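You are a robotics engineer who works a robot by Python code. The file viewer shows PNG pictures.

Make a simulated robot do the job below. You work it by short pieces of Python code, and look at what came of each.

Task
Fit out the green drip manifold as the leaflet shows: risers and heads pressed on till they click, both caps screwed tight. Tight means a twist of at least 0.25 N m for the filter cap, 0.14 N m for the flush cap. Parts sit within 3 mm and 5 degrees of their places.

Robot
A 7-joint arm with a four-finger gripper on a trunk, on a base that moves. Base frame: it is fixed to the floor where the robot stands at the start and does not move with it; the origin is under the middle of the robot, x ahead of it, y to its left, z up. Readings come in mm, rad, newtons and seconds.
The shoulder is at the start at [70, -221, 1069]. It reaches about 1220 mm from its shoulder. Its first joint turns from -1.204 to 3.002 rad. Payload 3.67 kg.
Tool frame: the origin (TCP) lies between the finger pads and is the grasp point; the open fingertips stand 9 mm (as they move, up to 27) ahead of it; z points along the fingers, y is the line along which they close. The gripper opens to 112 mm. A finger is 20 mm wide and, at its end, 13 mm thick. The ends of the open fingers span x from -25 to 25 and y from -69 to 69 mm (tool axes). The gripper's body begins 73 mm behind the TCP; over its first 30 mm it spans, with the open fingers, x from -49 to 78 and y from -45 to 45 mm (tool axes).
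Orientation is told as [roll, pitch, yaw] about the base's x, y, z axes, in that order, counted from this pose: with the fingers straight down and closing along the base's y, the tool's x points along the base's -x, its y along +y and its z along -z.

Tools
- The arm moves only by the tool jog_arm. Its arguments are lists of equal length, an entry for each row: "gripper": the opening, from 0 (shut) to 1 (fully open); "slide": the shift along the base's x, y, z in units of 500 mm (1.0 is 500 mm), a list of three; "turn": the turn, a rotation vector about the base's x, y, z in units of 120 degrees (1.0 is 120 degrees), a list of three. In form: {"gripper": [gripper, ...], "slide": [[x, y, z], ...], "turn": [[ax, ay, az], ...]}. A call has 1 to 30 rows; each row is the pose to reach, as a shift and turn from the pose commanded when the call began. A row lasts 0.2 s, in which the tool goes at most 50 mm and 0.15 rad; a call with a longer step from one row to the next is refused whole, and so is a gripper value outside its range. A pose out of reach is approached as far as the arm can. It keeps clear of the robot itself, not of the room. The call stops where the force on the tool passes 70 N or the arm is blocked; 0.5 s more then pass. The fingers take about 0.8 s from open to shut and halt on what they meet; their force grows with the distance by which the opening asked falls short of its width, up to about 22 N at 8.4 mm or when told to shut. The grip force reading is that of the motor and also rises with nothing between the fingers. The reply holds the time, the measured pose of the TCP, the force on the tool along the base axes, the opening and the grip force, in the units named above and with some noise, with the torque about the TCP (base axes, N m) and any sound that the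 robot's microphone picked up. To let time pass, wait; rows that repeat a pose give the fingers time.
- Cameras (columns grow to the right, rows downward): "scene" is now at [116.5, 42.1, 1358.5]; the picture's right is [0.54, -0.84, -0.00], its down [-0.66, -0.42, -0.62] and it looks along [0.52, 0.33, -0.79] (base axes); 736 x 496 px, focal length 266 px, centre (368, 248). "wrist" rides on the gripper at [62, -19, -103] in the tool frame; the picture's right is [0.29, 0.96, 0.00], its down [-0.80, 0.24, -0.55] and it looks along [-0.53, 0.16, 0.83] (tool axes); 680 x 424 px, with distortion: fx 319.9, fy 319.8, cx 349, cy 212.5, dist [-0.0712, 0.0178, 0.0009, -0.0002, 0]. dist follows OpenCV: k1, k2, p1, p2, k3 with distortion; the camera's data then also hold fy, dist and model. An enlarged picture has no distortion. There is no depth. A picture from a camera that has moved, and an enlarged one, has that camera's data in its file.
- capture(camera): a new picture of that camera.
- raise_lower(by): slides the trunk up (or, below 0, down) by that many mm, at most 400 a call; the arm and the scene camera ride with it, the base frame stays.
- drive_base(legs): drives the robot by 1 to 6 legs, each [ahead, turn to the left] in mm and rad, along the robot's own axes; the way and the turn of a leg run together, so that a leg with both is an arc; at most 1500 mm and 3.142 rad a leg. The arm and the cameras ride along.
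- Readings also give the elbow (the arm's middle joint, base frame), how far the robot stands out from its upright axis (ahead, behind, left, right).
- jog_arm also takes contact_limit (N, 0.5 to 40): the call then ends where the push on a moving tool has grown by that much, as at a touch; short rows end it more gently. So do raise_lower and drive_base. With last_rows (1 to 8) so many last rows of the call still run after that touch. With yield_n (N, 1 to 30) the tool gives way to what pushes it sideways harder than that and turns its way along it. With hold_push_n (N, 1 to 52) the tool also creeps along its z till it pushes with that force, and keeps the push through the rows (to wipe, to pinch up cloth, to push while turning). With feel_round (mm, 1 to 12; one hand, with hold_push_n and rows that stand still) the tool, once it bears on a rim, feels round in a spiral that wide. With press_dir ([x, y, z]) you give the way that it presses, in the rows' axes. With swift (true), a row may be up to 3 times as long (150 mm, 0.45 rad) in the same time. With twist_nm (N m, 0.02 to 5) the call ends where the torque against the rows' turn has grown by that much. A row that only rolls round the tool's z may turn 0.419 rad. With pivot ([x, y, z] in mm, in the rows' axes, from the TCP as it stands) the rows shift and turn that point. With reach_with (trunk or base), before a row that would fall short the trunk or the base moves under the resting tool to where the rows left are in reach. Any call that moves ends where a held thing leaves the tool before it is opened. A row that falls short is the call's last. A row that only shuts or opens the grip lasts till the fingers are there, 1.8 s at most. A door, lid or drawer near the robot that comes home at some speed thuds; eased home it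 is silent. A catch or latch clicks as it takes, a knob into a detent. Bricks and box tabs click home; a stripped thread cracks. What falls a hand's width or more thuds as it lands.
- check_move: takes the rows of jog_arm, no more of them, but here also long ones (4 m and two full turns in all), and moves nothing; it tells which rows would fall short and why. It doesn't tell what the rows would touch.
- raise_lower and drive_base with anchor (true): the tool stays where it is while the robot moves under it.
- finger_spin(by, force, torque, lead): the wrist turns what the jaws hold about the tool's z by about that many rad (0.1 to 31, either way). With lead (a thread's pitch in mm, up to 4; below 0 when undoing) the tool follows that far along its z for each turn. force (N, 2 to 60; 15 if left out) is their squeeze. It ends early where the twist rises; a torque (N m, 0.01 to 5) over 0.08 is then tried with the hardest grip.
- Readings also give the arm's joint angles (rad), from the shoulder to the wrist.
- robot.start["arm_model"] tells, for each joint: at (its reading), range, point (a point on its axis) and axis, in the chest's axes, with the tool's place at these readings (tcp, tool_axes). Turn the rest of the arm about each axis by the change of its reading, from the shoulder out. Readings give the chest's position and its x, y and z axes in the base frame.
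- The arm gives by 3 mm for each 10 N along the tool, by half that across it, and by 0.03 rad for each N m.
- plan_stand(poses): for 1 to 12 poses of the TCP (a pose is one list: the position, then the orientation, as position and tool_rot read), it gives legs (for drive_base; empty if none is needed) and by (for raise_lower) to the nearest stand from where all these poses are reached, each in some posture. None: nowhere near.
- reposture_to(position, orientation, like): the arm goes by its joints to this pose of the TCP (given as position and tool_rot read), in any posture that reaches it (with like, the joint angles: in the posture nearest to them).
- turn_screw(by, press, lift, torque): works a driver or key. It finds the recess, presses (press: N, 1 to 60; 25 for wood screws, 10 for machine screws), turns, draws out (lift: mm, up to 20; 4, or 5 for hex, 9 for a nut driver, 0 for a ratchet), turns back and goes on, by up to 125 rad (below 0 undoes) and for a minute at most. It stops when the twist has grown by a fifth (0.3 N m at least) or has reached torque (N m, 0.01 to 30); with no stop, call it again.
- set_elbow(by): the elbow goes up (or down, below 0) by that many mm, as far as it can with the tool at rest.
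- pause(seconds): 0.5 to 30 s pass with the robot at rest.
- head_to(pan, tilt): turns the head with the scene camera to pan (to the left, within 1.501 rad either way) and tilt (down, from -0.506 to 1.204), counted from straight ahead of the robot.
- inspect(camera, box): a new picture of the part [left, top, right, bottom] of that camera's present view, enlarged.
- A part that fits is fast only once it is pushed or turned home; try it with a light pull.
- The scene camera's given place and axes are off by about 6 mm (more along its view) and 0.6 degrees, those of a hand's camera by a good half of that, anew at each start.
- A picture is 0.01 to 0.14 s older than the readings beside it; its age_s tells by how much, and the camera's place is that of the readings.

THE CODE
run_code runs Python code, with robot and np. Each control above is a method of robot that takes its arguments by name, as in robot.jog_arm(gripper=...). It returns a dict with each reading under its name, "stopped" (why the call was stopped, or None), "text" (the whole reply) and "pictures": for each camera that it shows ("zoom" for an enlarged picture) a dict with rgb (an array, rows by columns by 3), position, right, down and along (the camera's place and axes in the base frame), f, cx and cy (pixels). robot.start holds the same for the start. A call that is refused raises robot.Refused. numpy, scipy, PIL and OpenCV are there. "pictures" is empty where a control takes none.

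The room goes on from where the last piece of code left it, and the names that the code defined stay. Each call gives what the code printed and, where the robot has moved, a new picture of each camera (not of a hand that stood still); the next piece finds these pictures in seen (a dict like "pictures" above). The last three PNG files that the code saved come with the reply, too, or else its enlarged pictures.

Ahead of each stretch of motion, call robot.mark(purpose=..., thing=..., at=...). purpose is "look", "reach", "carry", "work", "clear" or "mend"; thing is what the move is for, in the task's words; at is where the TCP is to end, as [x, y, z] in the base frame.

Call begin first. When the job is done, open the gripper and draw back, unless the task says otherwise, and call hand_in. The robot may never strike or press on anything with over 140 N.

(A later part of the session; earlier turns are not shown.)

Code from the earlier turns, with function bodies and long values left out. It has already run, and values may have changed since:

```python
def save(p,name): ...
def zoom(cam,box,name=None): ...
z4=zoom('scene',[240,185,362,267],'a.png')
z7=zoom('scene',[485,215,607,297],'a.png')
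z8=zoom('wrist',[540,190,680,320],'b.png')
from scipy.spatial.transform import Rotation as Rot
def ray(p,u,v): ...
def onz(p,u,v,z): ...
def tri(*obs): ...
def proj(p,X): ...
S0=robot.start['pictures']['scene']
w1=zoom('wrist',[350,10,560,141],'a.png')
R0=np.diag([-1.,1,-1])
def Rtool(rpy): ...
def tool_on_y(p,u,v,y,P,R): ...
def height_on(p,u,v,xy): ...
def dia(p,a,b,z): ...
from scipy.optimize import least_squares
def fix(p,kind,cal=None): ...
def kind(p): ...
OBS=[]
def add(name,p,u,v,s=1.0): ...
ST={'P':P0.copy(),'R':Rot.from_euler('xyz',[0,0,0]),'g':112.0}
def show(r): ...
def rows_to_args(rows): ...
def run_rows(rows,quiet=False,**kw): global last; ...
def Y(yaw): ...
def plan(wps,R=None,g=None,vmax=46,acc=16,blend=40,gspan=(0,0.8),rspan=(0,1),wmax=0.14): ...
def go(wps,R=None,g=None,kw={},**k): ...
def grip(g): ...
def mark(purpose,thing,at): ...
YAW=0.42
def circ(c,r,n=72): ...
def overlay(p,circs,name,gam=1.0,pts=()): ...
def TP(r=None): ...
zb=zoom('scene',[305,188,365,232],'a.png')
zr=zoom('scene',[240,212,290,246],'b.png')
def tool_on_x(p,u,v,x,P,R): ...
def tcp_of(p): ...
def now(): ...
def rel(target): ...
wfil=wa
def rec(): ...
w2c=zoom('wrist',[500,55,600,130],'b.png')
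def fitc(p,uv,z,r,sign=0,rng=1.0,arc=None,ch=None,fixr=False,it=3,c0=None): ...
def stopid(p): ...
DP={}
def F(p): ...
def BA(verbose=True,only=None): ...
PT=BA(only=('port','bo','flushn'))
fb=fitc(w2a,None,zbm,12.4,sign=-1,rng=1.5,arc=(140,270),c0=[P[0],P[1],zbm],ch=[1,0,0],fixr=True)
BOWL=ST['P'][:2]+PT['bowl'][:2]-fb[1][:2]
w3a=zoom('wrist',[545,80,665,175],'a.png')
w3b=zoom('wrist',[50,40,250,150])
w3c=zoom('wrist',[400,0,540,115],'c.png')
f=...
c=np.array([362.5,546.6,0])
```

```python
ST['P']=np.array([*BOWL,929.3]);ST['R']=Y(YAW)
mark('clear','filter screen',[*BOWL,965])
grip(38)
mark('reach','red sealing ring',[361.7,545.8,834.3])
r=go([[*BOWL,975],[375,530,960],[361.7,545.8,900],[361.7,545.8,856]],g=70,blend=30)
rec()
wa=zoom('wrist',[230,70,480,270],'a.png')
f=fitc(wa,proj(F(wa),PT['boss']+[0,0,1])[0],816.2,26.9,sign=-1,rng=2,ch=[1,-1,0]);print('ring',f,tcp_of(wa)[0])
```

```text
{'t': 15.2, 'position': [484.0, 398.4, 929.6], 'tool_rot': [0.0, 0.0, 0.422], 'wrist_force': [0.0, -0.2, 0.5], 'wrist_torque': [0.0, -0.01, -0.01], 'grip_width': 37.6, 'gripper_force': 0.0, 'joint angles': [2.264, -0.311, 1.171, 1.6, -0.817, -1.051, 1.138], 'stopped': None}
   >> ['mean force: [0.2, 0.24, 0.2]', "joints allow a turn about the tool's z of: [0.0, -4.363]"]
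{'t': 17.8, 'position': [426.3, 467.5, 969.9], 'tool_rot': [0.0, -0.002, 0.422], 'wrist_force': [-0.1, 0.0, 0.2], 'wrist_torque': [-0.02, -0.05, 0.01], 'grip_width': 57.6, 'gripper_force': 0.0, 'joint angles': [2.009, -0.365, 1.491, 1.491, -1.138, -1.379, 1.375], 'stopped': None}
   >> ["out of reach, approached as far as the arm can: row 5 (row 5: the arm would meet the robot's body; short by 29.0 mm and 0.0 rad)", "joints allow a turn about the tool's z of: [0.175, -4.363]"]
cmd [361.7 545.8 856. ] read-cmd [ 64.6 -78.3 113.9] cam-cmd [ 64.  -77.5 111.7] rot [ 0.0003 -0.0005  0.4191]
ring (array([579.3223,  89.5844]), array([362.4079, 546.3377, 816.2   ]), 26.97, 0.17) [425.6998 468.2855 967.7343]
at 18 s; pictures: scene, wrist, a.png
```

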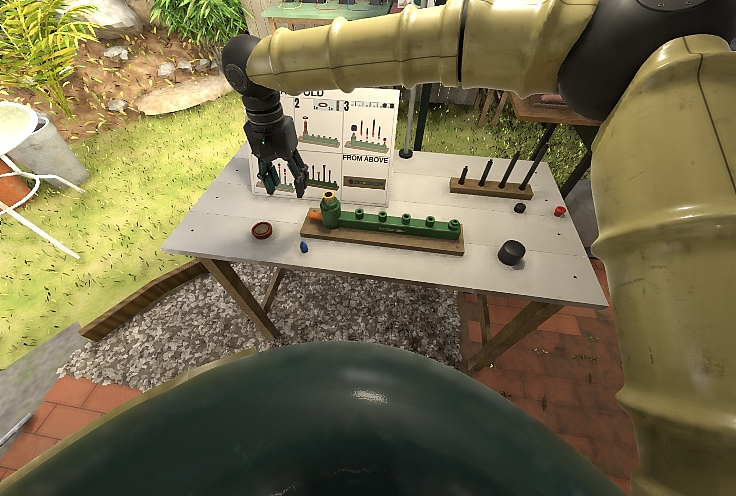

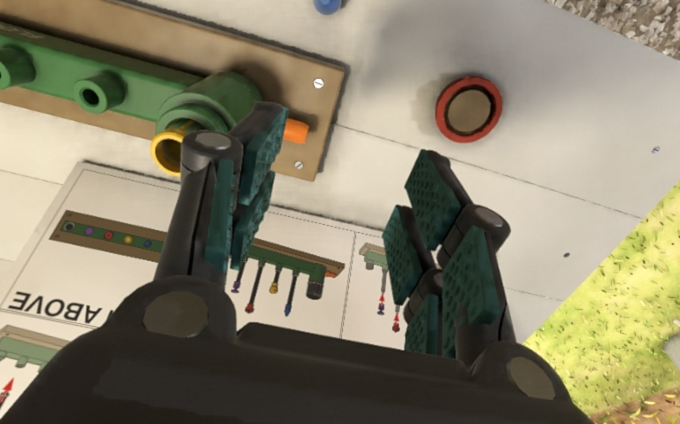

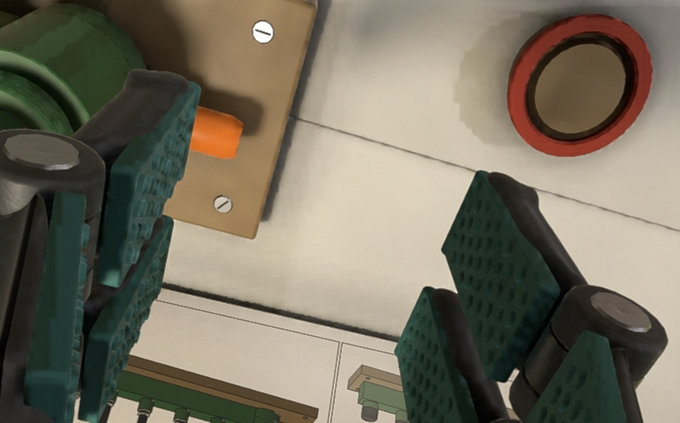

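```python
def sync():
    P,Rr=now();ST['P']=(P+np.array(last['position']))/2
    ST['R']=Rot.from_matrix([Rr.as_matrix(),Rot.from_euler('xyz',last['tool_rot']).as_matrix()]).mean()
sync();ST['g']=57.6;ST['R']=Y(YAW)
add('boardscrew3',wa,262.5,32);add('boardscrew4',wa,223,204.5);add('boardscrew4',zb,137,258.5)
poses=[[362,546,834],[362,546,960],[485,399,1000],[378,411,840],[645,-40,840],[836,-15,830],[876,-113,835],[910,5,1000],[566,222,1070],[615,113,890]]
print(robot.plan_stand(poses=[p+[0,0,YAW] for p in poses])['text'])
print(robot.plan_stand(poses=[p+[0,0,YAW] for p in poses+[[865,450,840],[865,450,1130]]])['text'])
print('yellow',onz(F(z8),512,257,797),'pole',onz(F(S0),406,153,805))
print(last['text'])
```

```text
legs: [[0.0, 0.262]]
by: 0.0
legs: [[0.0, 1.107], [335.4, 0.0], [0.0, -1.107]]
by: 100.0
yellow [858.5304 450.6081 797.    ] pole [904.5615 398.1652 805.    ]
t: 17.8
position: [426.3, 467.5, 969.9]
tool_rot: [0.0, -0.002, 0.422]
wrist_force: [-0.1, 0.0, 0.2]
wrist_torque: [-0.02, -0.05, 0.01]
grip_width: 57.6
gripper_force: 0.0
joint angles: [2.009, -0.365, 1.491, 1.491, -1.138, -1.379, 1.375]
elbow: [501.4, -5.2, 1265.8]
out of reach, approached as far as the arm can: row 5 (row 5: the arm would meet the robot's body; short by 29.0 mm and 0.0 rad)
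joints allow a turn about the tool's z of: [0.175, -4.363]
trunk travel left (down, up): [-516.0, 324.0]
robot x, y, heading: [2.0, -2.3, 0.002]
stands out: [589.0, 280.0, 522.0, 308.0]
chest position: [0.2, -0.8, 1068.2]
chest axes: [[1.0, -0.0003, 0.0], [0.0003, 1.0, 0.0003], [0.0, -0.0003, 1.0]]
head pan, tilt: [0.571, 0.906]
at 18 s; pictures: scene, wrist
```

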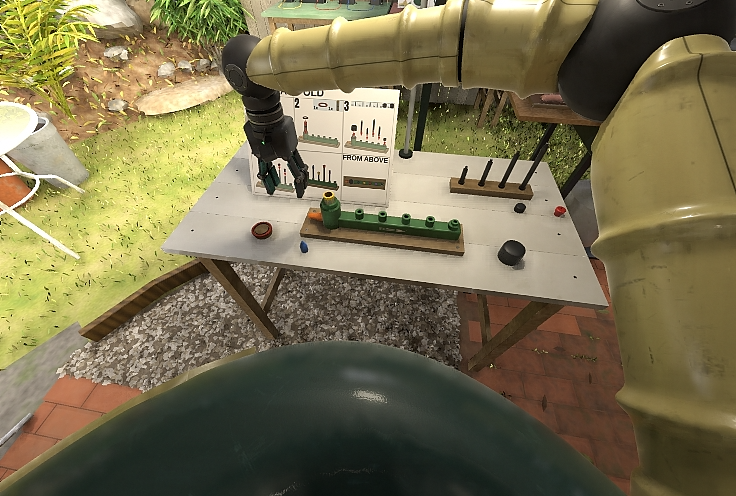

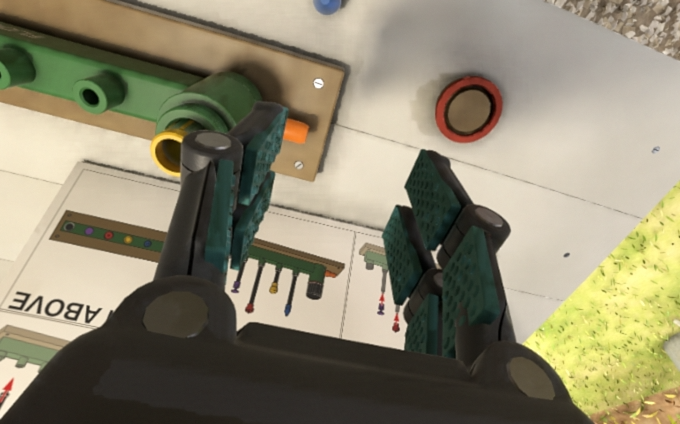

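```python
mark('reach','red sealing ring',[361.7,545.8,834.3])
r=robot.drive_base(legs=[[0,0.7]],anchor=True);last=r;print(r['text'])
r=robot.head_to(pan=-0.2,tilt=0.85);last=r;print(r['text'])
sync();print(ST['P'],ST['R'].as_euler('xyz'))
```

```text
t: 24.3
position: [422.0, 472.5, 969.6]
tool_rot: [0.003, 0.004, 0.43]
wrist_force: [-0.3, 0.0, -0.6]
wrist_torque: [0.01, -0.07, 0.0]
grip_width: 57.6
gripper_force: 0.1
joint angles: [2.058, 0.363, 1.265, 1.887, -1.164, -1.33, 1.682]
elbow: [636.9, 50.8, 1292.3]
trunk travel left (down, up): [-516.0, 324.0]
robot x, y, heading: [1.5, 2.7, 0.712]
stands out: [679.0, 280.0, 300.0, 455.0]
chest position: [0.4, -1.2, 1067.5]
chest axes: [[0.7591, 0.651, -0.0001], [-0.651, 0.7591, 0.0001], [0.0002, 0.0, 1.0]]
head pan, tilt: [0.571, 0.906]
t: 25.8
position: [422.1, 472.3, 969.5]
tool_rot: [0.0, 0.002, 0.43]
wrist_force: [0.5, -0.4, -1.2]
wrist_torque: [-0.01, 0.01, -0.02]
grip_width: 57.6
gripper_force: 0.1
joint angles: [2.058, 0.363, 1.265, 1.887, -1.164, -1.33, 1.682]
elbow: [636.9, 50.8, 1292.3]
trunk travel left (down, up): [-516.0, 324.0]
robot x, y, heading: [1.5, 2.7, 0.712]
stands out: [679.0, 280.0, 300.0, 455.0]
chest position: [0.5, -1.3, 1067.5]
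chest axes: [[0.7592, 0.6508, -0.0002], [-0.6508, 0.7592, 0.0003], [0.0003, -0.0001, 1.0]]
head pan, tilt: [-0.202, 0.85]
[421.7684 471.8588 968.5835] [0.0003 0.003  0.4297]
at 26 s; pictures: scene, wrist
```

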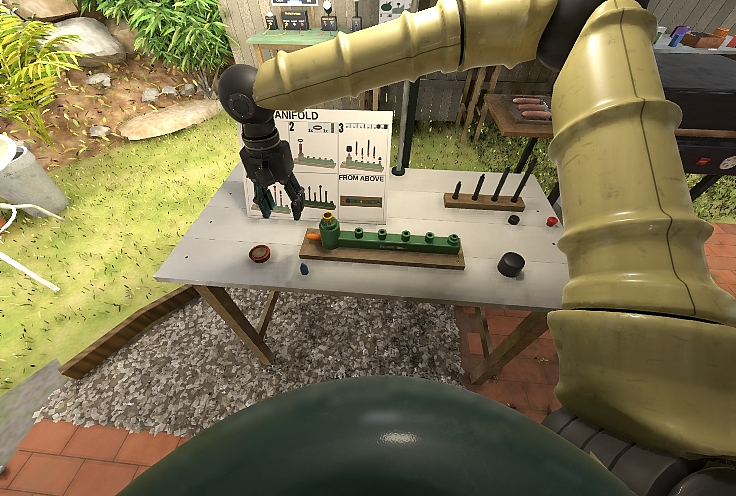

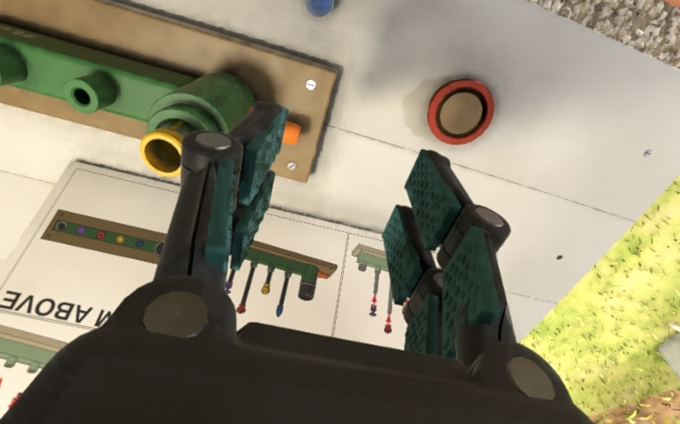

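```python
wa=zoom('wrist',[230,70,500,270])
f=fitc(wa,proj(F(wa),PT['boss']+[0,0,1])[0],816.2,26.9,sign=-1,rng=2,ch=[1,-1,0]);print('ring',f)
overlay(wa,[(f[1],26.9)],'a.png',pts=[PT['boardscrew3']])
def check(wps,R=None,g=None,**k):
    rows=plan(wps,R,g,**k)
    if len(rows)>30: rows=[rows[int(i)] for i in np.linspace(0,len(rows)-1,30).round()]
    t=robot.check_move(**rows_to_args(rows))['text'];return t
def cgo(wps,R=None,g=None,kw={},**k):
    t=check(wps,R,g,**k)
    if not t.startswith('every row is in reach'): raise RuntimeError(t)
    r=go(wps,R,g,kw,**k)
    if 'out of reach' in r['text']: sync();raise RuntimeError('fell short')
    return r
print(check([[375,530,950],[361.7,545.8,900],[361.7,545.8,834]],Y(YAW),70))
print(check([[645,-40,1000],[645,-40,840],[876,-113,950],[876,-113,835]],Y(YAW),70))
print(check([[850,450,1150],[858,450,840]],Y(YAW),70))
```

```text
ring (array([539.6703,  94.8104]), array([362.0912, 545.0446, 816.2   ]), 27.01, 0.19)
every row is in reach
every row is in reach
every row is in reach
at 26 s; pictures: scene, wrist, a.png
```

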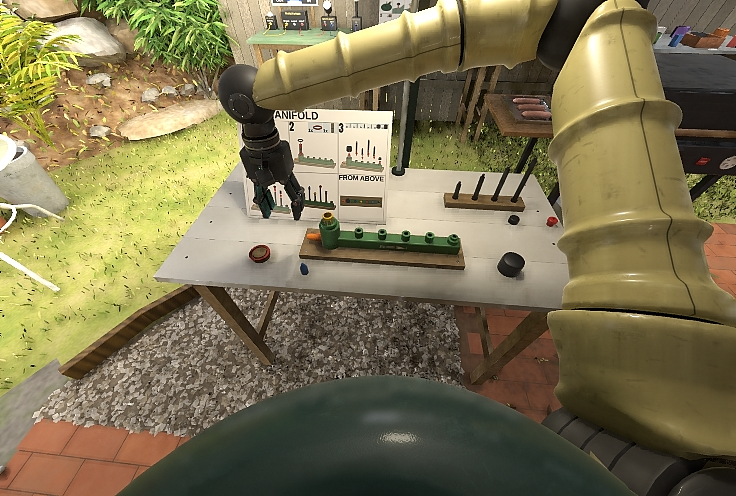

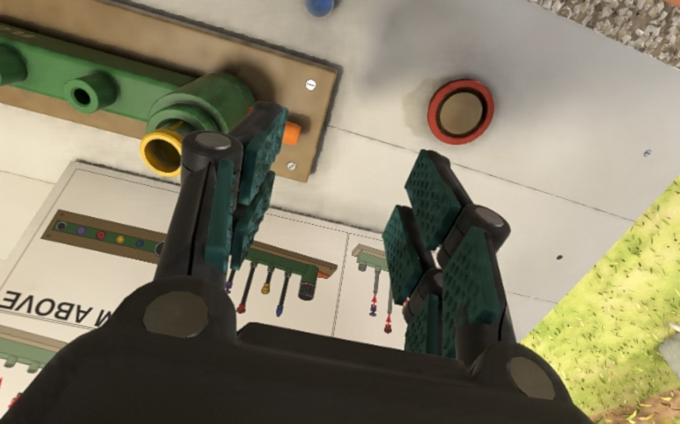

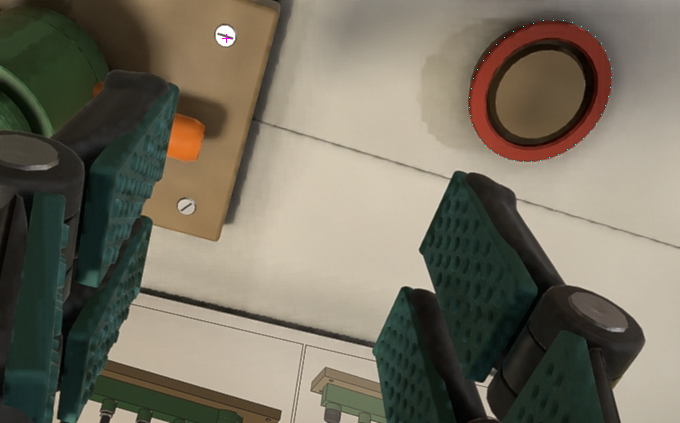

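```python
ST['P']=np.array([421.9,472.4,969.0]);ST['R']=Rot.from_euler('xyz',[0.001,0.003,0.429])
r=cgo([[362.4,546.4,915],[362.4,546.4,834.3]],Y(YAW),68,blend=40,acc=13)
rec()
wa=zoom('wrist',[220,70,480,290],'a.png')
f=fitc(wa,proj(F(wa),PT['boss']+[0,0,1])[0],816.2,26.9,sign=-1,rng=2,ch=[1,-1,0]);print('ring',f,tcp_of(wa)[0])
zs=zoom('scene',[225,220,295,275],'b.png')
```

```text
{'t': 27.7, 'position': [360.7, 547.6, 833.7], 'tool_rot': [-0.002, -0.002, 0.422], 'wrist_force': [-0.1, 0.9, -0.2], 'wrist_torque': [0.0, 0.02, 0.0], 'grip_width': 66.9, 'gripper_force': 0.0, 'joint angles': [1.909, 0.148, 1.178, 1.773, -1.288, -1.189, 1.791], 'stopped': None}
   >> ["joints allow a turn about the tool's z of: [1.745, -4.712]"]
cmd [362.4 546.4 834.3] read-cmd [-1.7  1.2 -0.6] cam-cmd [ 0.3  1.4 -1.2] rot [-0.0032 -0.0011  0.423 ]
ring (array([317.2108, 227.7754]), array([362.673 , 546.5076, 816.2   ]), 26.33, 0.12) [362.7446 547.7715 833.1083]
at 28 s; pictures: scene, wrist, a.png, b.png
```

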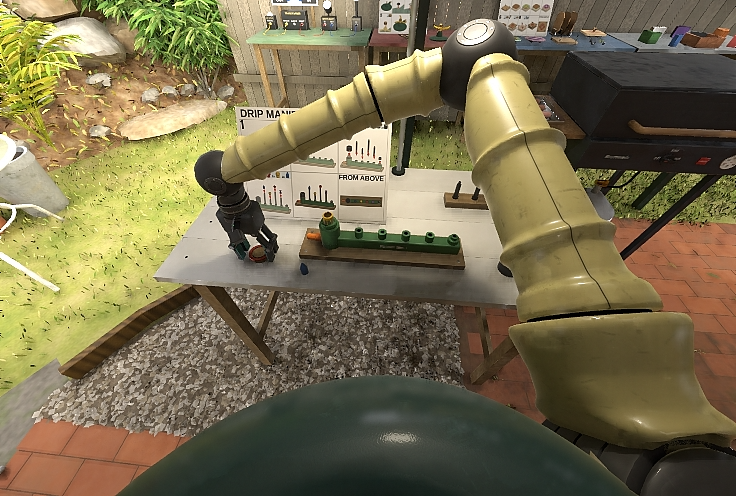

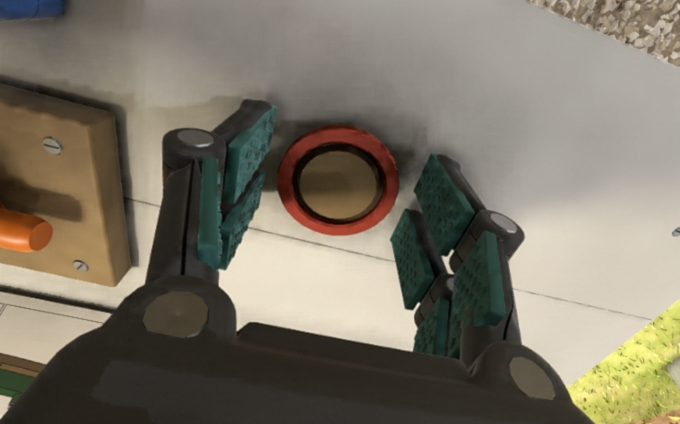

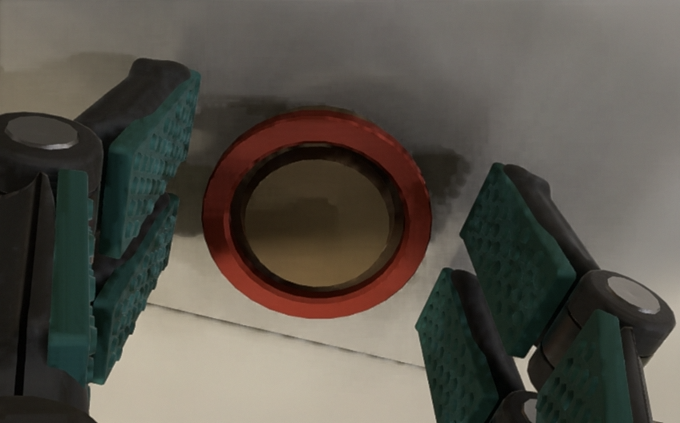

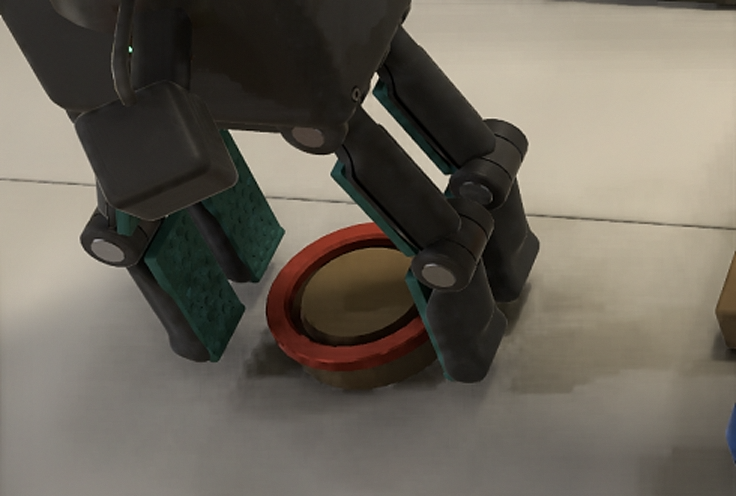

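```python
r=grip(46)
assert 50<r['grip_width']<56
B=PT['bowl'][:2].copy()
mark('carry','red sealing ring',[*B,905])
r=cgo([[362.4,546.4,900],[420,477,975],[*B,975],[*B,926]],blend=25,acc=12,vmax=36)
rec()
wa=zoom('wrist',[240,90,440,270],'a.png')
P,R=tcp_of(wa)
f=fitc(wa,None,P[2]-17.8,26.6,sign=-1,rng=2,ch=[1,-1,0],c0=P-[0,0,17.8]);print('ring',f,P)
zs=zoom('scene',[295,190,365,250],'b.png')
```

```text
{'t': 28.5, 'position': [361.0, 547.6, 833.4], 'tool_rot': [-0.002, -0.002, 0.422], 'wrist_force': [0.2, 0.0, 0.2], 'wrist_torque': [0.03, 0.02, -0.01], 'grip_width': 51.3, 'gripper_force': 10.3, 'joint angles': [1.909, 0.148, 1.178, 1.772, -1.288, -1.189, 1.791], 'stopped': None}
   >> ['mean force: [0.07, 0.31, -0.11]', "joints allow a turn about the tool's z of: [1.745, -4.712]"]
{'t': 31.4, 'position': [484.8, 399.0, 927.3], 'tool_rot': [-0.001, -0.002, 0.419], 'wrist_force': [0.0, -0.3, 0.3], 'wrist_torque': [0.03, 0.0, -0.02], 'grip_width': 51.3, 'gripper_force': 10.5, 'joint angles': [2.042, 0.536, 1.192, 2.007, -1.25, -1.3, 1.639], 'stopped': None}
   >> ["joints allow a turn about the tool's z of: [2.443, -4.712]"]
cmd [484.8 399.5 926. ] read-cmd [-0.  -0.5  1.3] cam-cmd [-0.1 -1.4 -0.3] rot [-0.0031 -0.0012  0.4192]
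ring (array([339.0094, 229.1953]), array([484.4484, 397.377 , 907.9167]), 27.24, 0.21) [484.7078 398.104  925.7167]
at 31 s; pictures: scene, wrist, a.png, b.png
```

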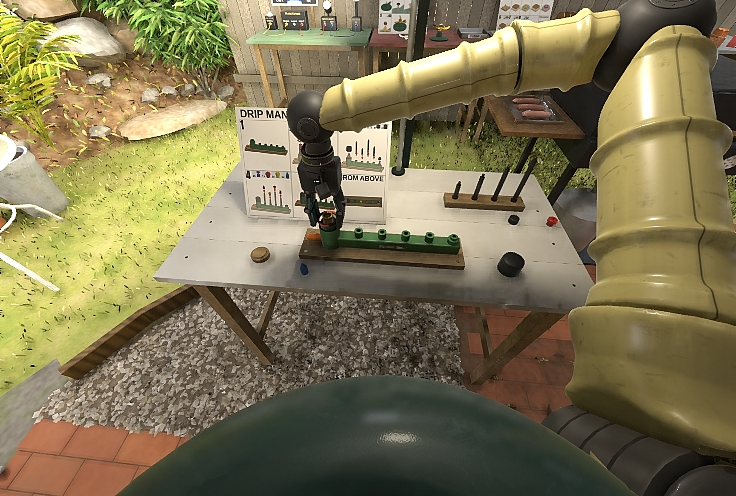

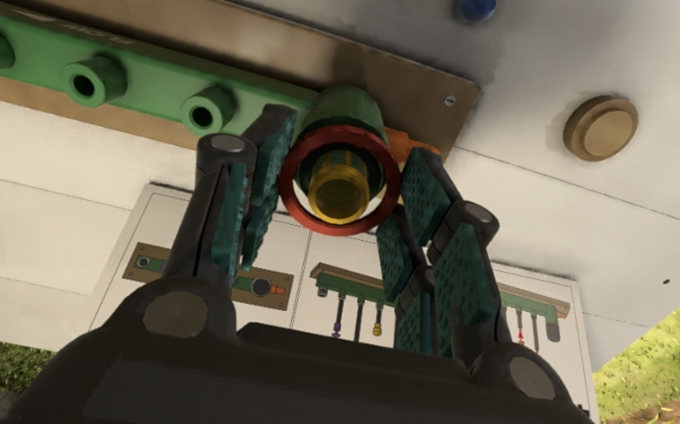

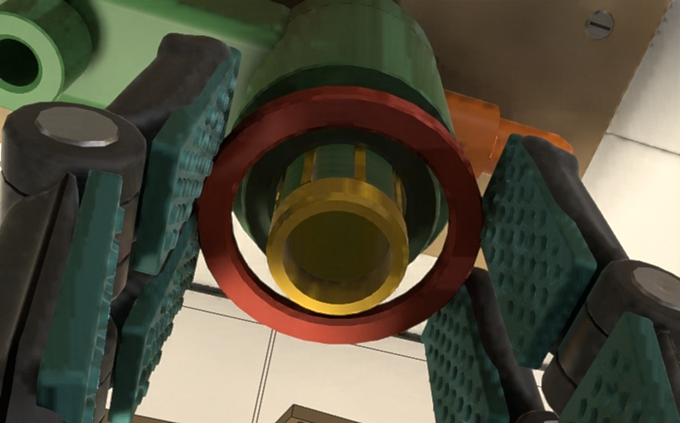

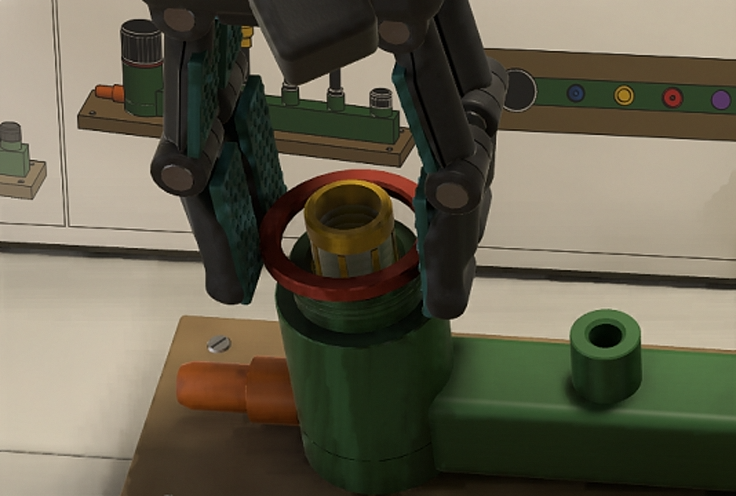

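```python
def loc(obs,keep=True):
    k=stopid(obs[0][1])
    def res(d):
        r=[d/[1,1,0.8,.0015,.0015,.0015]]
        for n,p,u,v in obs:
            r.append((proj(fix(fix(p,'w'),None,d),PT[n])[0]-[u,v])/(p['f']/900))
        return np.concatenate(r)
    s=least_squares(res,np.zeros(6),x_scale='jac',loss='soft_l1');DP[k]=s.x
    if keep:
        for n,p,u,v in obs: add(n,p,u,v,1.2)
    P,R=tcp_of(fix(obs[0][1],None,s.x));print('loc',P.round(2),'cmd',ST['P'].round(2),'res',s.fun[6:].round(1))
    return P
def zat(cam,X,half,name=None):
    p=robot.capture(camera=cam)['pictures'][cam];u,v=proj(F(p),X)[0];H,W=p['rgb'].shape[:2];hh=half*H/W
    u=np.clip(u,half,W-half);v=np.clip(v,hh,H-hh)
    return zoom(cam,[int(round(u-half)),int(round(v-hh)),int(round(u+half)),int(round(v+hh))],name)
def portobs(n,name=None):
    p=zat('wrist',PT[n],70);z=PT[n][2]
    f=fitc(p,proj(F(p),PT[n])[0],z-1.5,5.0,sign=1,rng=2.5,c0=PT[n]-[0,0,1.5])
    f=fitc(p,None,z,6.4,sign=1,rng=0.6,c0=f[1]+[0,0,1.5]);print(n,f[1:],)
    if name: overlay(p,[(f[1],6.4)],name)
    return (n,p,*f[0])
P=loc([portobs('port1'),portobs('port2'),('boardscrew3',wa,599.5,25)])
f=fitc(wa,None,P[2]-17.8,26.9,sign=-1,rng=1.5,ch=[1,-1,0],c0=P-[0,0,17.8],arc=(-70,120));print('ring',f,P)
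f3=fitc(zs,None,P[2]-17.8,26.9,sign=-1,rng=2.5,ch=[1,-1,0],c0=P-[0,0,17.8]);print(f3)
cs=[(f[1],26.9),(f[1]-[0,0,4],26.9),(PT['bowl']-[0,0,14],25),(PT['bowl']+[0,0,20],12.5),(PT['port1'],6.4)]
overlay(wa,cs,'a.png',0.7);overlay(zs,cs,'b.png',0.7)
```

```text
port1 (array([516.4281, 330.6391, 870.5061]), 6.4, 0.02)
port2 (array([541.1272, 276.2997, 870.4876]), 6.32, 0.07)
loc [483.76 398.86 926.63] cmd [484.84 399.54 926.  ] res [-0.  -0.4 -0.1  0.2  0.4  0.3]
ring (array([339.3172, 232.6313]), array([484.0233, 398.6542, 908.8294]), 26.64, 0.12) [483.7631 398.8574 926.6294]
(array([353.3276, 232.6091]), array([483.0568, 397.1882, 908.8294]), 28.13, 0.38)
at 31 s; pictures: a.png, b.png
```

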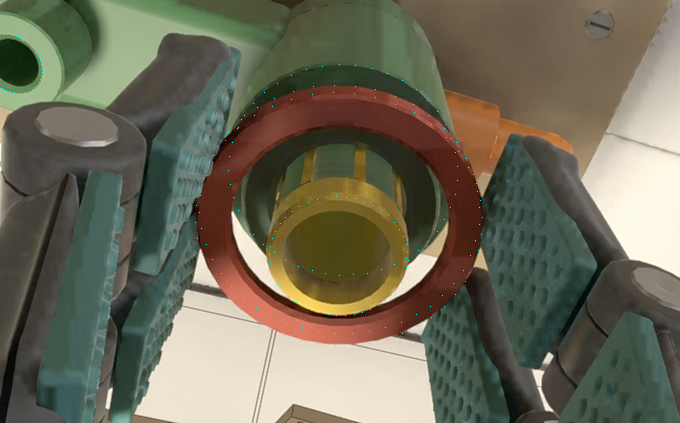

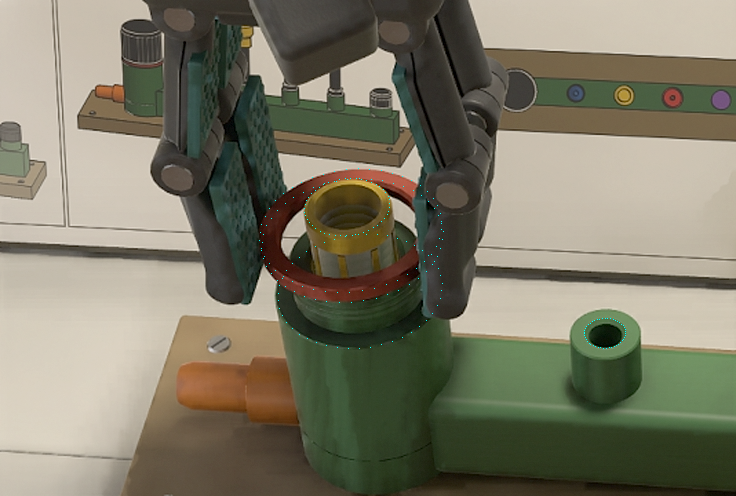

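```python
c=ST['P'][:2]+PT['bowl'][:2]-f[1][:2]
def down(xy,z,lim=3,v=4,first=None,**kw):
    R_=ST['R'];wps=([[*xy,first]] if first else [])+[[*xy,z]]
    r=go(wps,vmax=v,acc=max(v*0.8,2),blend=2,kw=dict(contact_limit=lim,**kw))
    if r['stopped']:
        zz=(now()[0][2]+r['position'][2])/2;ST['P']=np.array([*xy,zz]);ST['R']=R_
    return r
r=down(c,902,3,3,first=923);rec()
wa=zoom('wrist',[240,90,440,270],'a.png')
zs=zoom('scene',[295,190,365,250],'b.png')
```

```text
{'t': 33.8, 'position': [484.9, 399.2, 906.3], 'tool_rot': [0.0, -0.003, 0.42], 'wrist_force': [-1.1, -0.4, 1.4], 'wrist_torque': [0.04, 0.0, 0.03], 'grip_width': 51.3, 'gripper_force': 9.8, 'joint angles': [2.028, 0.531, 1.166, 2.009, -1.272, -1.271, 1.642], 'stopped': "stopped in row 10: the force on the tool changed by as much as was asked; the commanded pose now lies on the row's line, as far along as the tool got"}
   >> ["joints allow a turn about the tool's z of: [2.443, -4.712]", "stopped in row 10: the force on the tool changed by as much as was asked; the commanded pose now lies on the row's line, as far along as the tool got"]
cmd [485.7 400.4 906.1] read-cmd [-0.8 -1.2  0.2] cam-cmd [ 0.4 -0.7 -0.2] rot [-0.003  -0.002   0.4199]
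at 34 s; pictures: scene, wrist, a.png, b.png
```

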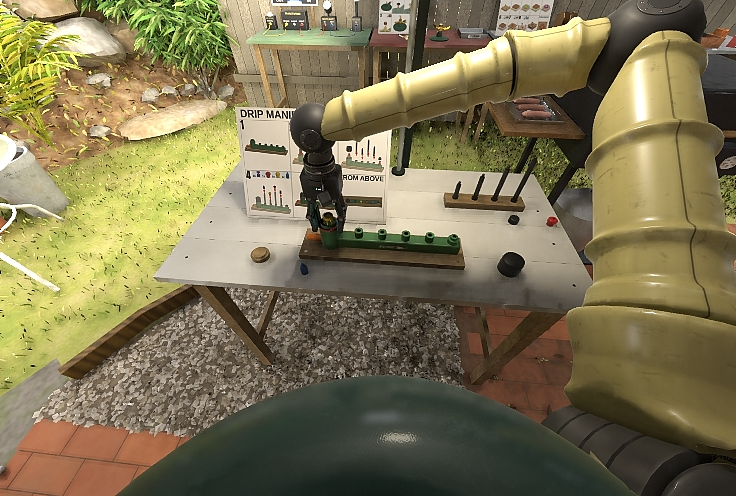

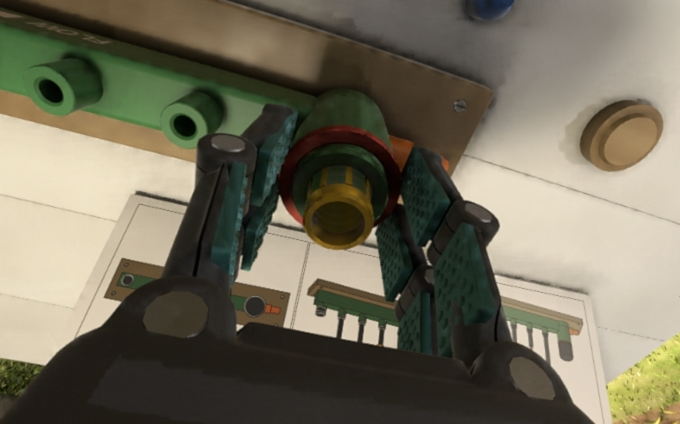

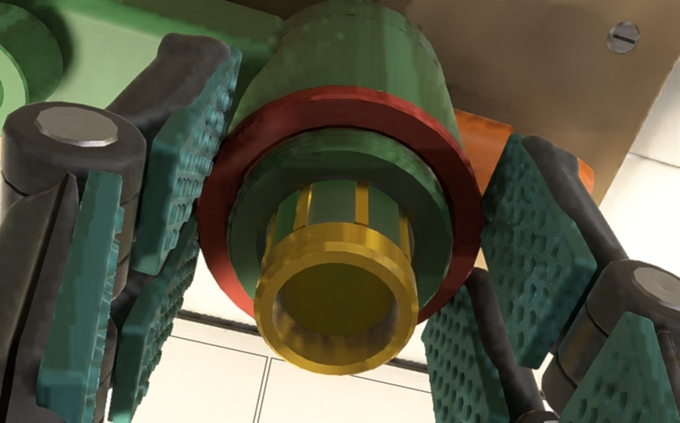

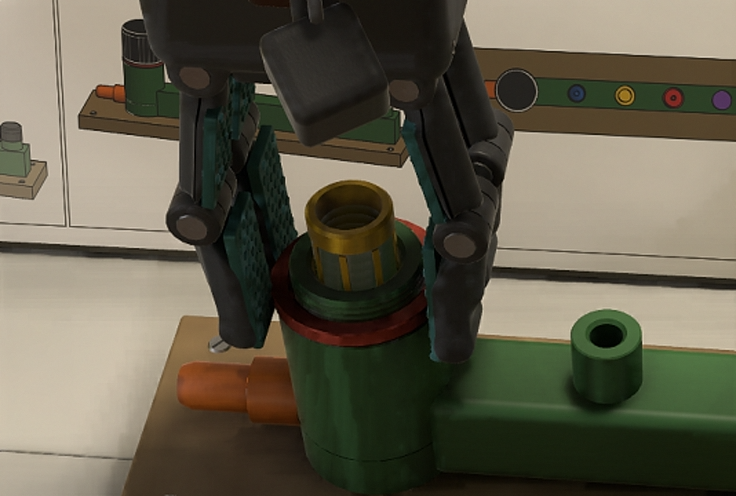

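```python
print(tri((F(z7),181,202),(F(w1),541,277),(F(wfil),607,248)))
cc=tri((F(z7),181,202),(F(w1),541,277),(F(wfil),607,248))[0]
def cyl(c,z0,z1,r): return [([c[0],c[1],z0],r),([c[0],c[1],z1],r)]
overlay(wfil,cyl(cc,797,cc[2],25),'a.png',0.6);overlay(z7,cyl(cc,797,cc[2],25),'b.png',0.6);overlay(w1,cyl(cc,797,cc[2],25),'c.png',0.6)
```

```text
(array([643.3, -37.5, 837.3]), [0.7, 0.4, 0.7])
at 34 s; pictures: a.png, b.png, c.png
```

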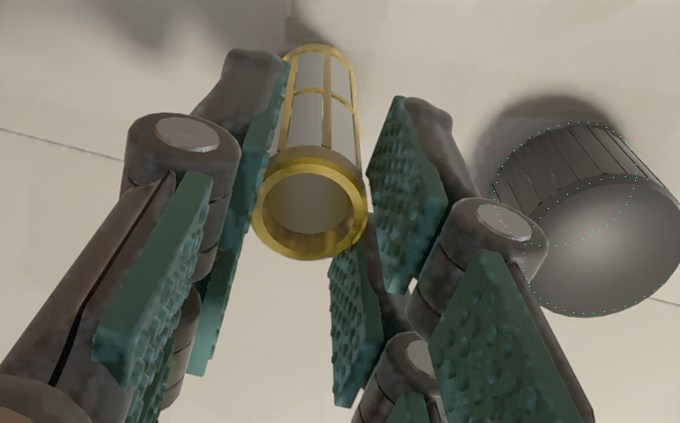

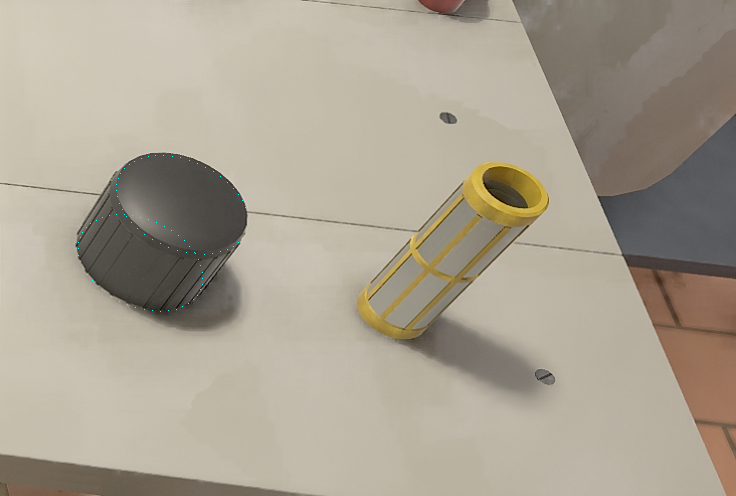

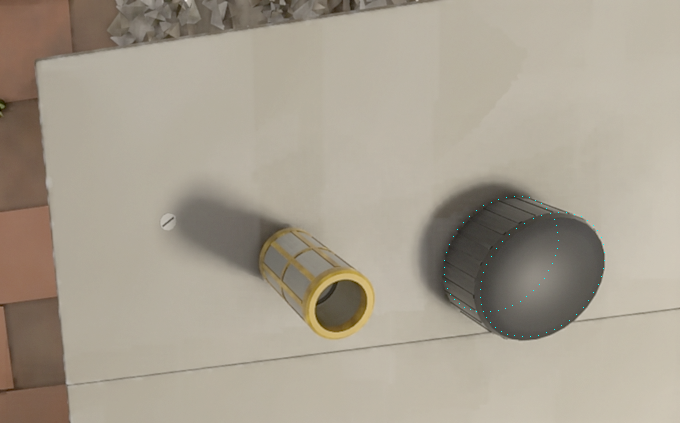

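```python
mark('clear','red sealing ring',[*c,965])
grip(66)
CAP=[643.4,-37.5]
mark('reach','filter cap',[*CAP,833.5])
r=cgo([[*c,975],[*CAP,940],[*CAP,833.5]],Y(YAW+1.4),70,blend=35,acc=14,rspan=(0.07,0.9))
rec()
wa=zoom('wrist',[220,70,480,290])
overlay(wa,cyl(CAP,797,837.3,25),'a.png',0.6)
zs=zat('scene',PT['bowl'],35,'b.png')
```

```text
{'t': 34.4, 'position': [485.3, 399.0, 906.1], 'tool_rot': [0.0, -0.001, 0.42], 'wrist_force': [0.3, 0.3, 1.1], 'wrist_torque': [-0.03, 0.05, 0.0], 'grip_width': 66.3, 'gripper_force': 0.0, 'joint angles': [2.028, 0.531, 1.166, 2.009, -1.274, -1.271, 1.641], 'stopped': None}
   >> ['mean force: [0.18, 0.38, 0.28]', "joints allow a turn about the tool's z of: [2.443, -4.712]"]
{'t': 38.9, 'position': [643.1, -38.1, 834.6], 'tool_rot': [0.0, -0.002, 1.82], 'wrist_force': [-0.4, 0.4, -0.3], 'wrist_torque': [0.01, -0.03, -0.02], 'grip_width': 69.2, 'gripper_force': 0.2, 'joint angles': [2.121, 1.623, 1.009, 2.353, -1.599, -1.58, -0.374], 'stopped': None}
   >> ["joints allow a turn about the tool's z of: [3.316, -2.618]"]
cmd [643.4 -37.5 833.5] read-cmd [-0.3 -0.6  1.1] cam-cmd [-1.1 -0.4  0.1] rot [-0.0001 -0.0026  1.8213]
at 39 s; pictures: scene, wrist, a.png, b.png
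```

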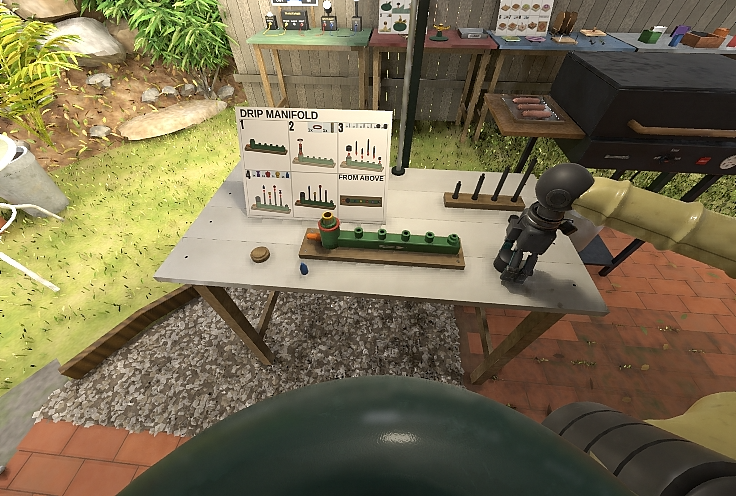

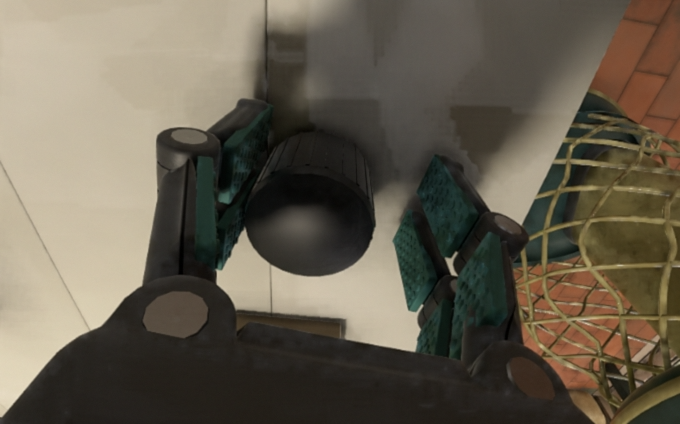

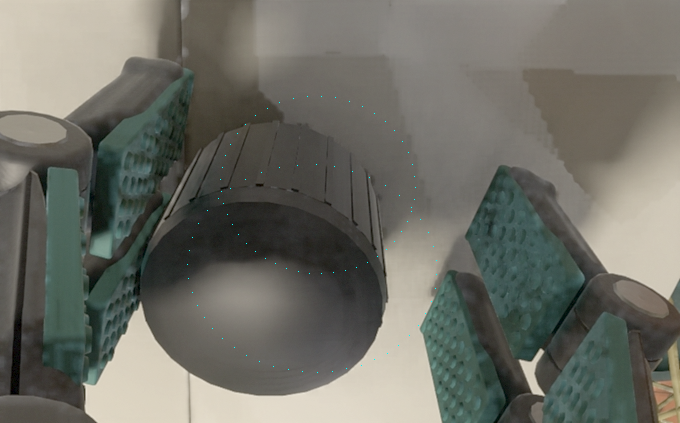

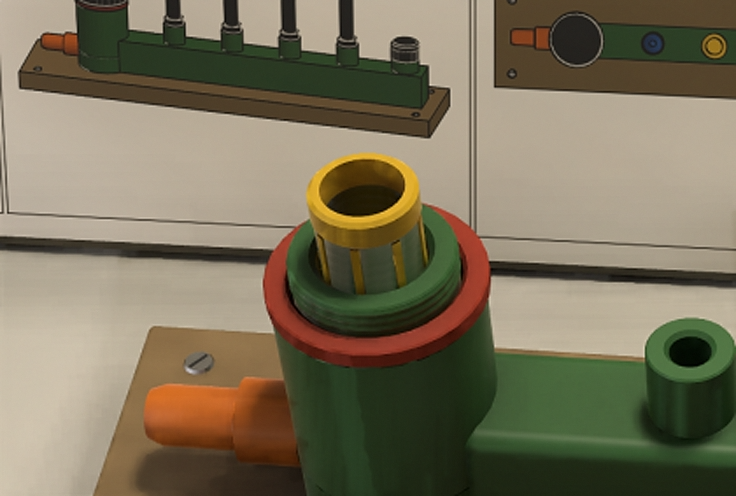

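```python
f=fitc(wa,(264,292),837.3,25,sign=1,rng=3,arc=(20,190));print(f,tcp_of(wa)[0])
zs=zat('scene',[643,-37,830],45)
overlay(wa,cyl(f[1],797,837.3,25),'a.png',0.6);overlay(zs,cyl(f[1],797,837.3,25),'b.png',0.6,pts=[PT['screw1']])
zs2=zat('scene',[640,30,830],90)
overlay(zs2,[(PT['flushneck'],8),(PT['port4'],6.4)],'c.png',0.6,pts=[PT['screw1'],PT['boardscrew']])
print(last['text'])
```

```text
(array([262.6761, 309.3824]), array([648.6563, -25.6897, 837.3   ]), 25.06, 0.06) [642.2971 -37.9021 833.5606]
t: 38.9
position: [643.1, -38.1, 834.6]
tool_rot: [0.0, -0.002, 1.82]
wrist_force: [-0.4, 0.4, -0.3]
wrist_torque: [0.01, -0.03, -0.02]
grip_width: 69.2
gripper_force: 0.2
joint angles: [2.121, 1.623, 1.009, 2.353, -1.599, -1.58, -0.374]
elbow: [544.2, -508.9, 1050.3]
joints allow a turn about the tool's z of: [3.316, -2.618]
trunk travel left (down, up): [-515.0, 325.0]
robot x, y, heading: [1.5, 2.7, 0.712]
stands out: [523.0, 280.0, 300.0, 827.0]
chest position: [1.2, 1.0, 1066.2]
chest axes: [[0.7592, 0.6508, -0.0001], [-0.6508, 0.7592, 0.0007], [0.0005, -0.0005, 1.0]]
head pan, tilt: [-0.202, 0.85]
at 39 s; pictures: a.png, b.png, c.png
```

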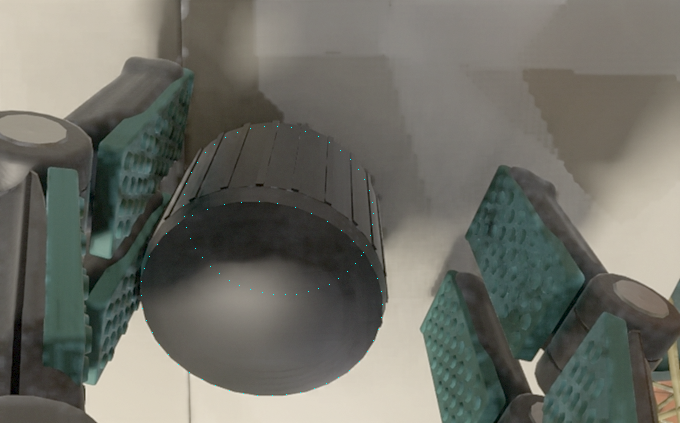

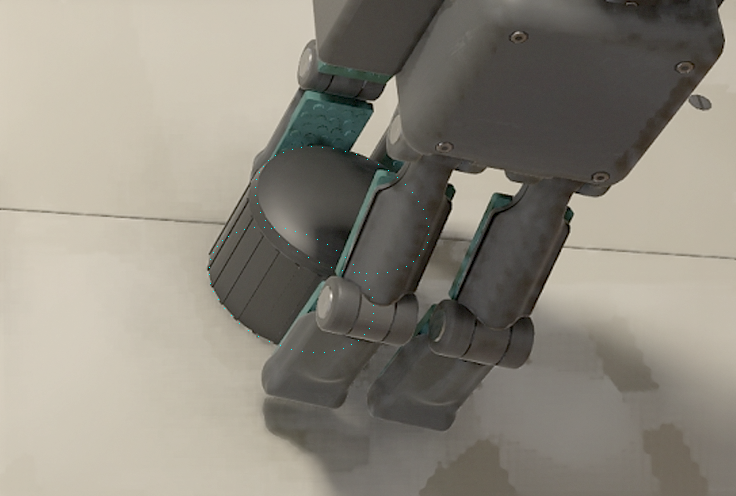

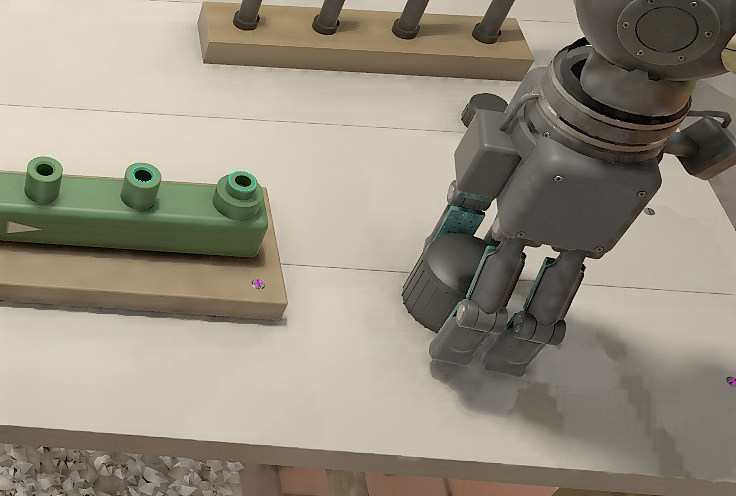

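```python
d=f[1][:2]-tcp_of(wa)[0][:2]
tg=[*(ST['P'][:2]+d),833.5]
mark('reach','filter cap',tg)
r=cgo([tg],g=62,acc=8)
r=grip(38)
rec()
wa=zoom('wrist',[220,90,480,300])
P,R=tcp_of(wa)
f=fitc(wa,None,837.3,25,sign=1,rng=3,arc=(20,190),c0=[P[0],P[1],837.3]);print(f,P)
overlay(wa,cyl(f[1],797,837.3,25),'a.png',0.6)
CAPT=R.T@(f[1]-P);print(CAPT)
print(check([[*tg[:2],900],[520,320,985],[*B,975]],Y(YAW+1.4+2.6),blend=40))
```

```text
{'t': 39.7, 'position': [649.8, -26.6, 833.2], 'tool_rot': [0.0, -0.002, 1.82], 'wrist_force': [0.7, -0.6, -0.2], 'wrist_torque': [0.01, -0.01, -0.04], 'grip_width': 62.5, 'gripper_force': 0.1, 'joint angles': [2.117, 1.585, 1.002, 2.334, -1.592, -1.559, -0.361], 'stopped': None}
   >> ["joints allow a turn about the tool's z of: [3.316, -2.618]"]
{'t': 40.2, 'position': [649.7, -26.5, 833.6], 'tool_rot': [0.002, -0.002, 1.82], 'wrist_force': [0.2, -0.8, 0.4], 'wrist_torque': [0.02, 0.0, 0.03], 'grip_width': 49.9, 'gripper_force': 21.9, 'joint angles': [2.117, 1.585, 1.002, 2.332, -1.59, -1.559, -0.361], 'stopped': None}
   >> ['mean force: [-0.04, 0.21, 0.38]', "joints allow a turn about the tool's z of: [3.316, -2.618]"]
cmd [649.8 -25.3 833.5] read-cmd [-0.1 -1.2  0.1] cam-cmd [-1.1  0.3 -0.7] rot [ 0.0005 -0.0013  1.8194]
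(array([318.9583, 251.1748]), array([648.9873, -26.1382, 837.3   ]), 25.12, 0.07) [648.6721 -24.9827 832.7924]
[ 1.1915 -0.0189 -4.5092]
every row is in reach
at 40 s; pictures: scene, wrist, a.png
```

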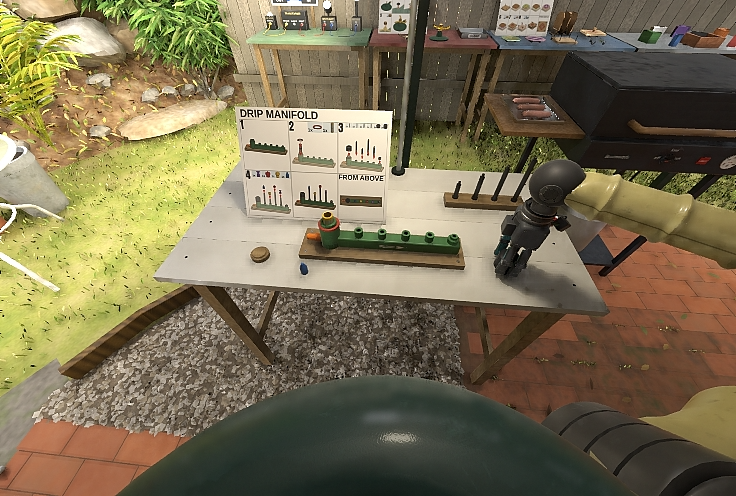

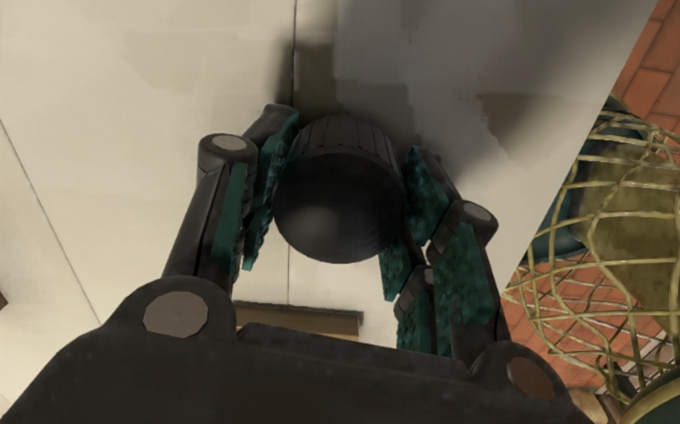

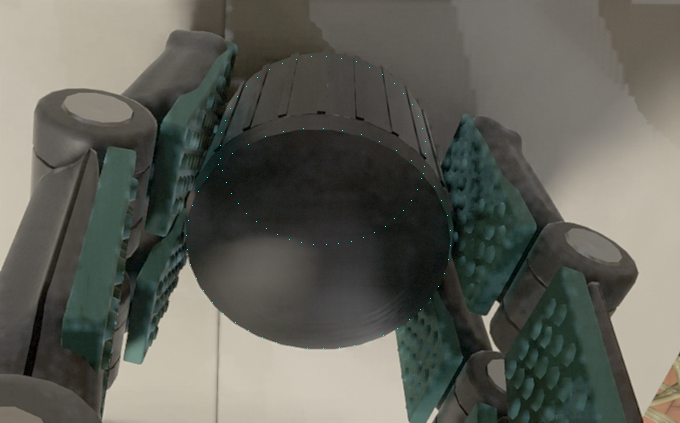

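```python
def multi(segs):
    sv=dict(ST);rows=[]
    for s in segs:
        rr=plan(**s);rows+=rr;ST['P'],ST['R'],ST['g']=rr[-1]
    ST.update(sv);return rows
def mgo(segs,kw={}):
    rows=multi(segs)
    rr=rows if len(rows)<=30 else [rows[int(i)] for i in np.linspace(0,len(rows)-1,30).round()]
    t=robot.check_move(**rows_to_args(rr))['text']
    if not t.startswith('every row is in reach'): raise RuntimeError(t)
    if len(rows)>30:
        n=len(multi(segs[:-1]));chunks=[rows[:n],rows[n:]] if 0<n<=30 and len(rows)-n<=30 else [rows[i:i+30] for i in range(0,len(rows),30)]
    else: chunks=[rows]
    for i,ch in enumerate(chunks):
        r=run_rows(ch,quiet=True,**kw)
        if r['stopped'] or 'out of reach' in r['text']: show(r);sync();raise RuntimeError('stopped')
    show(r);return r
mark('carry','filter cap',[*B,930])
yaw1=YAW+4.0
Rr=Y(yaw1).as_matrix()@R0
cc=B+[0.5,0.7]-(Rr@[0.8,0,0])[:2]
r=mgo([dict(wps=[[*tg[:2],950],[500,365,985],[*cc,972]],R=Y(yaw1),blend=50,acc=12,rspan=(0.04,1)),dict(wps=[[*cc,941]],vmax=10,acc=4)])
rec()
wa=zoom('wrist',[200,40,480,300],'a.png')
zs=zat('scene',PT['bowl'],35,'b.png')
```

```text
{'t': 46.5, 'position': [484.3, 399.3, 939.9], 'tool_rot': [-0.001, -0.001, -1.868], 'wrist_force': [0.8, -0.4, -0.6], 'wrist_torque': [-0.01, -0.04, -0.05], 'grip_width': 49.9, 'gripper_force': 21.9, 'joint angles': [1.92, 0.572, 1.363, 1.998, -1.307, -1.44, -2.33], 'stopped': None}
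   >> ["joints allow a turn about the tool's z of: [6.283, -0.698]"]
cmd [485.1 399.5 941. ] read-cmd [-0.8 -0.2 -1.1] cam-cmd [ 0.7 -1.9 -0.3] rot [-0.001  -0.002  -1.8683]
at 47 s; pictures: scene, wrist, a.png, b.png
```

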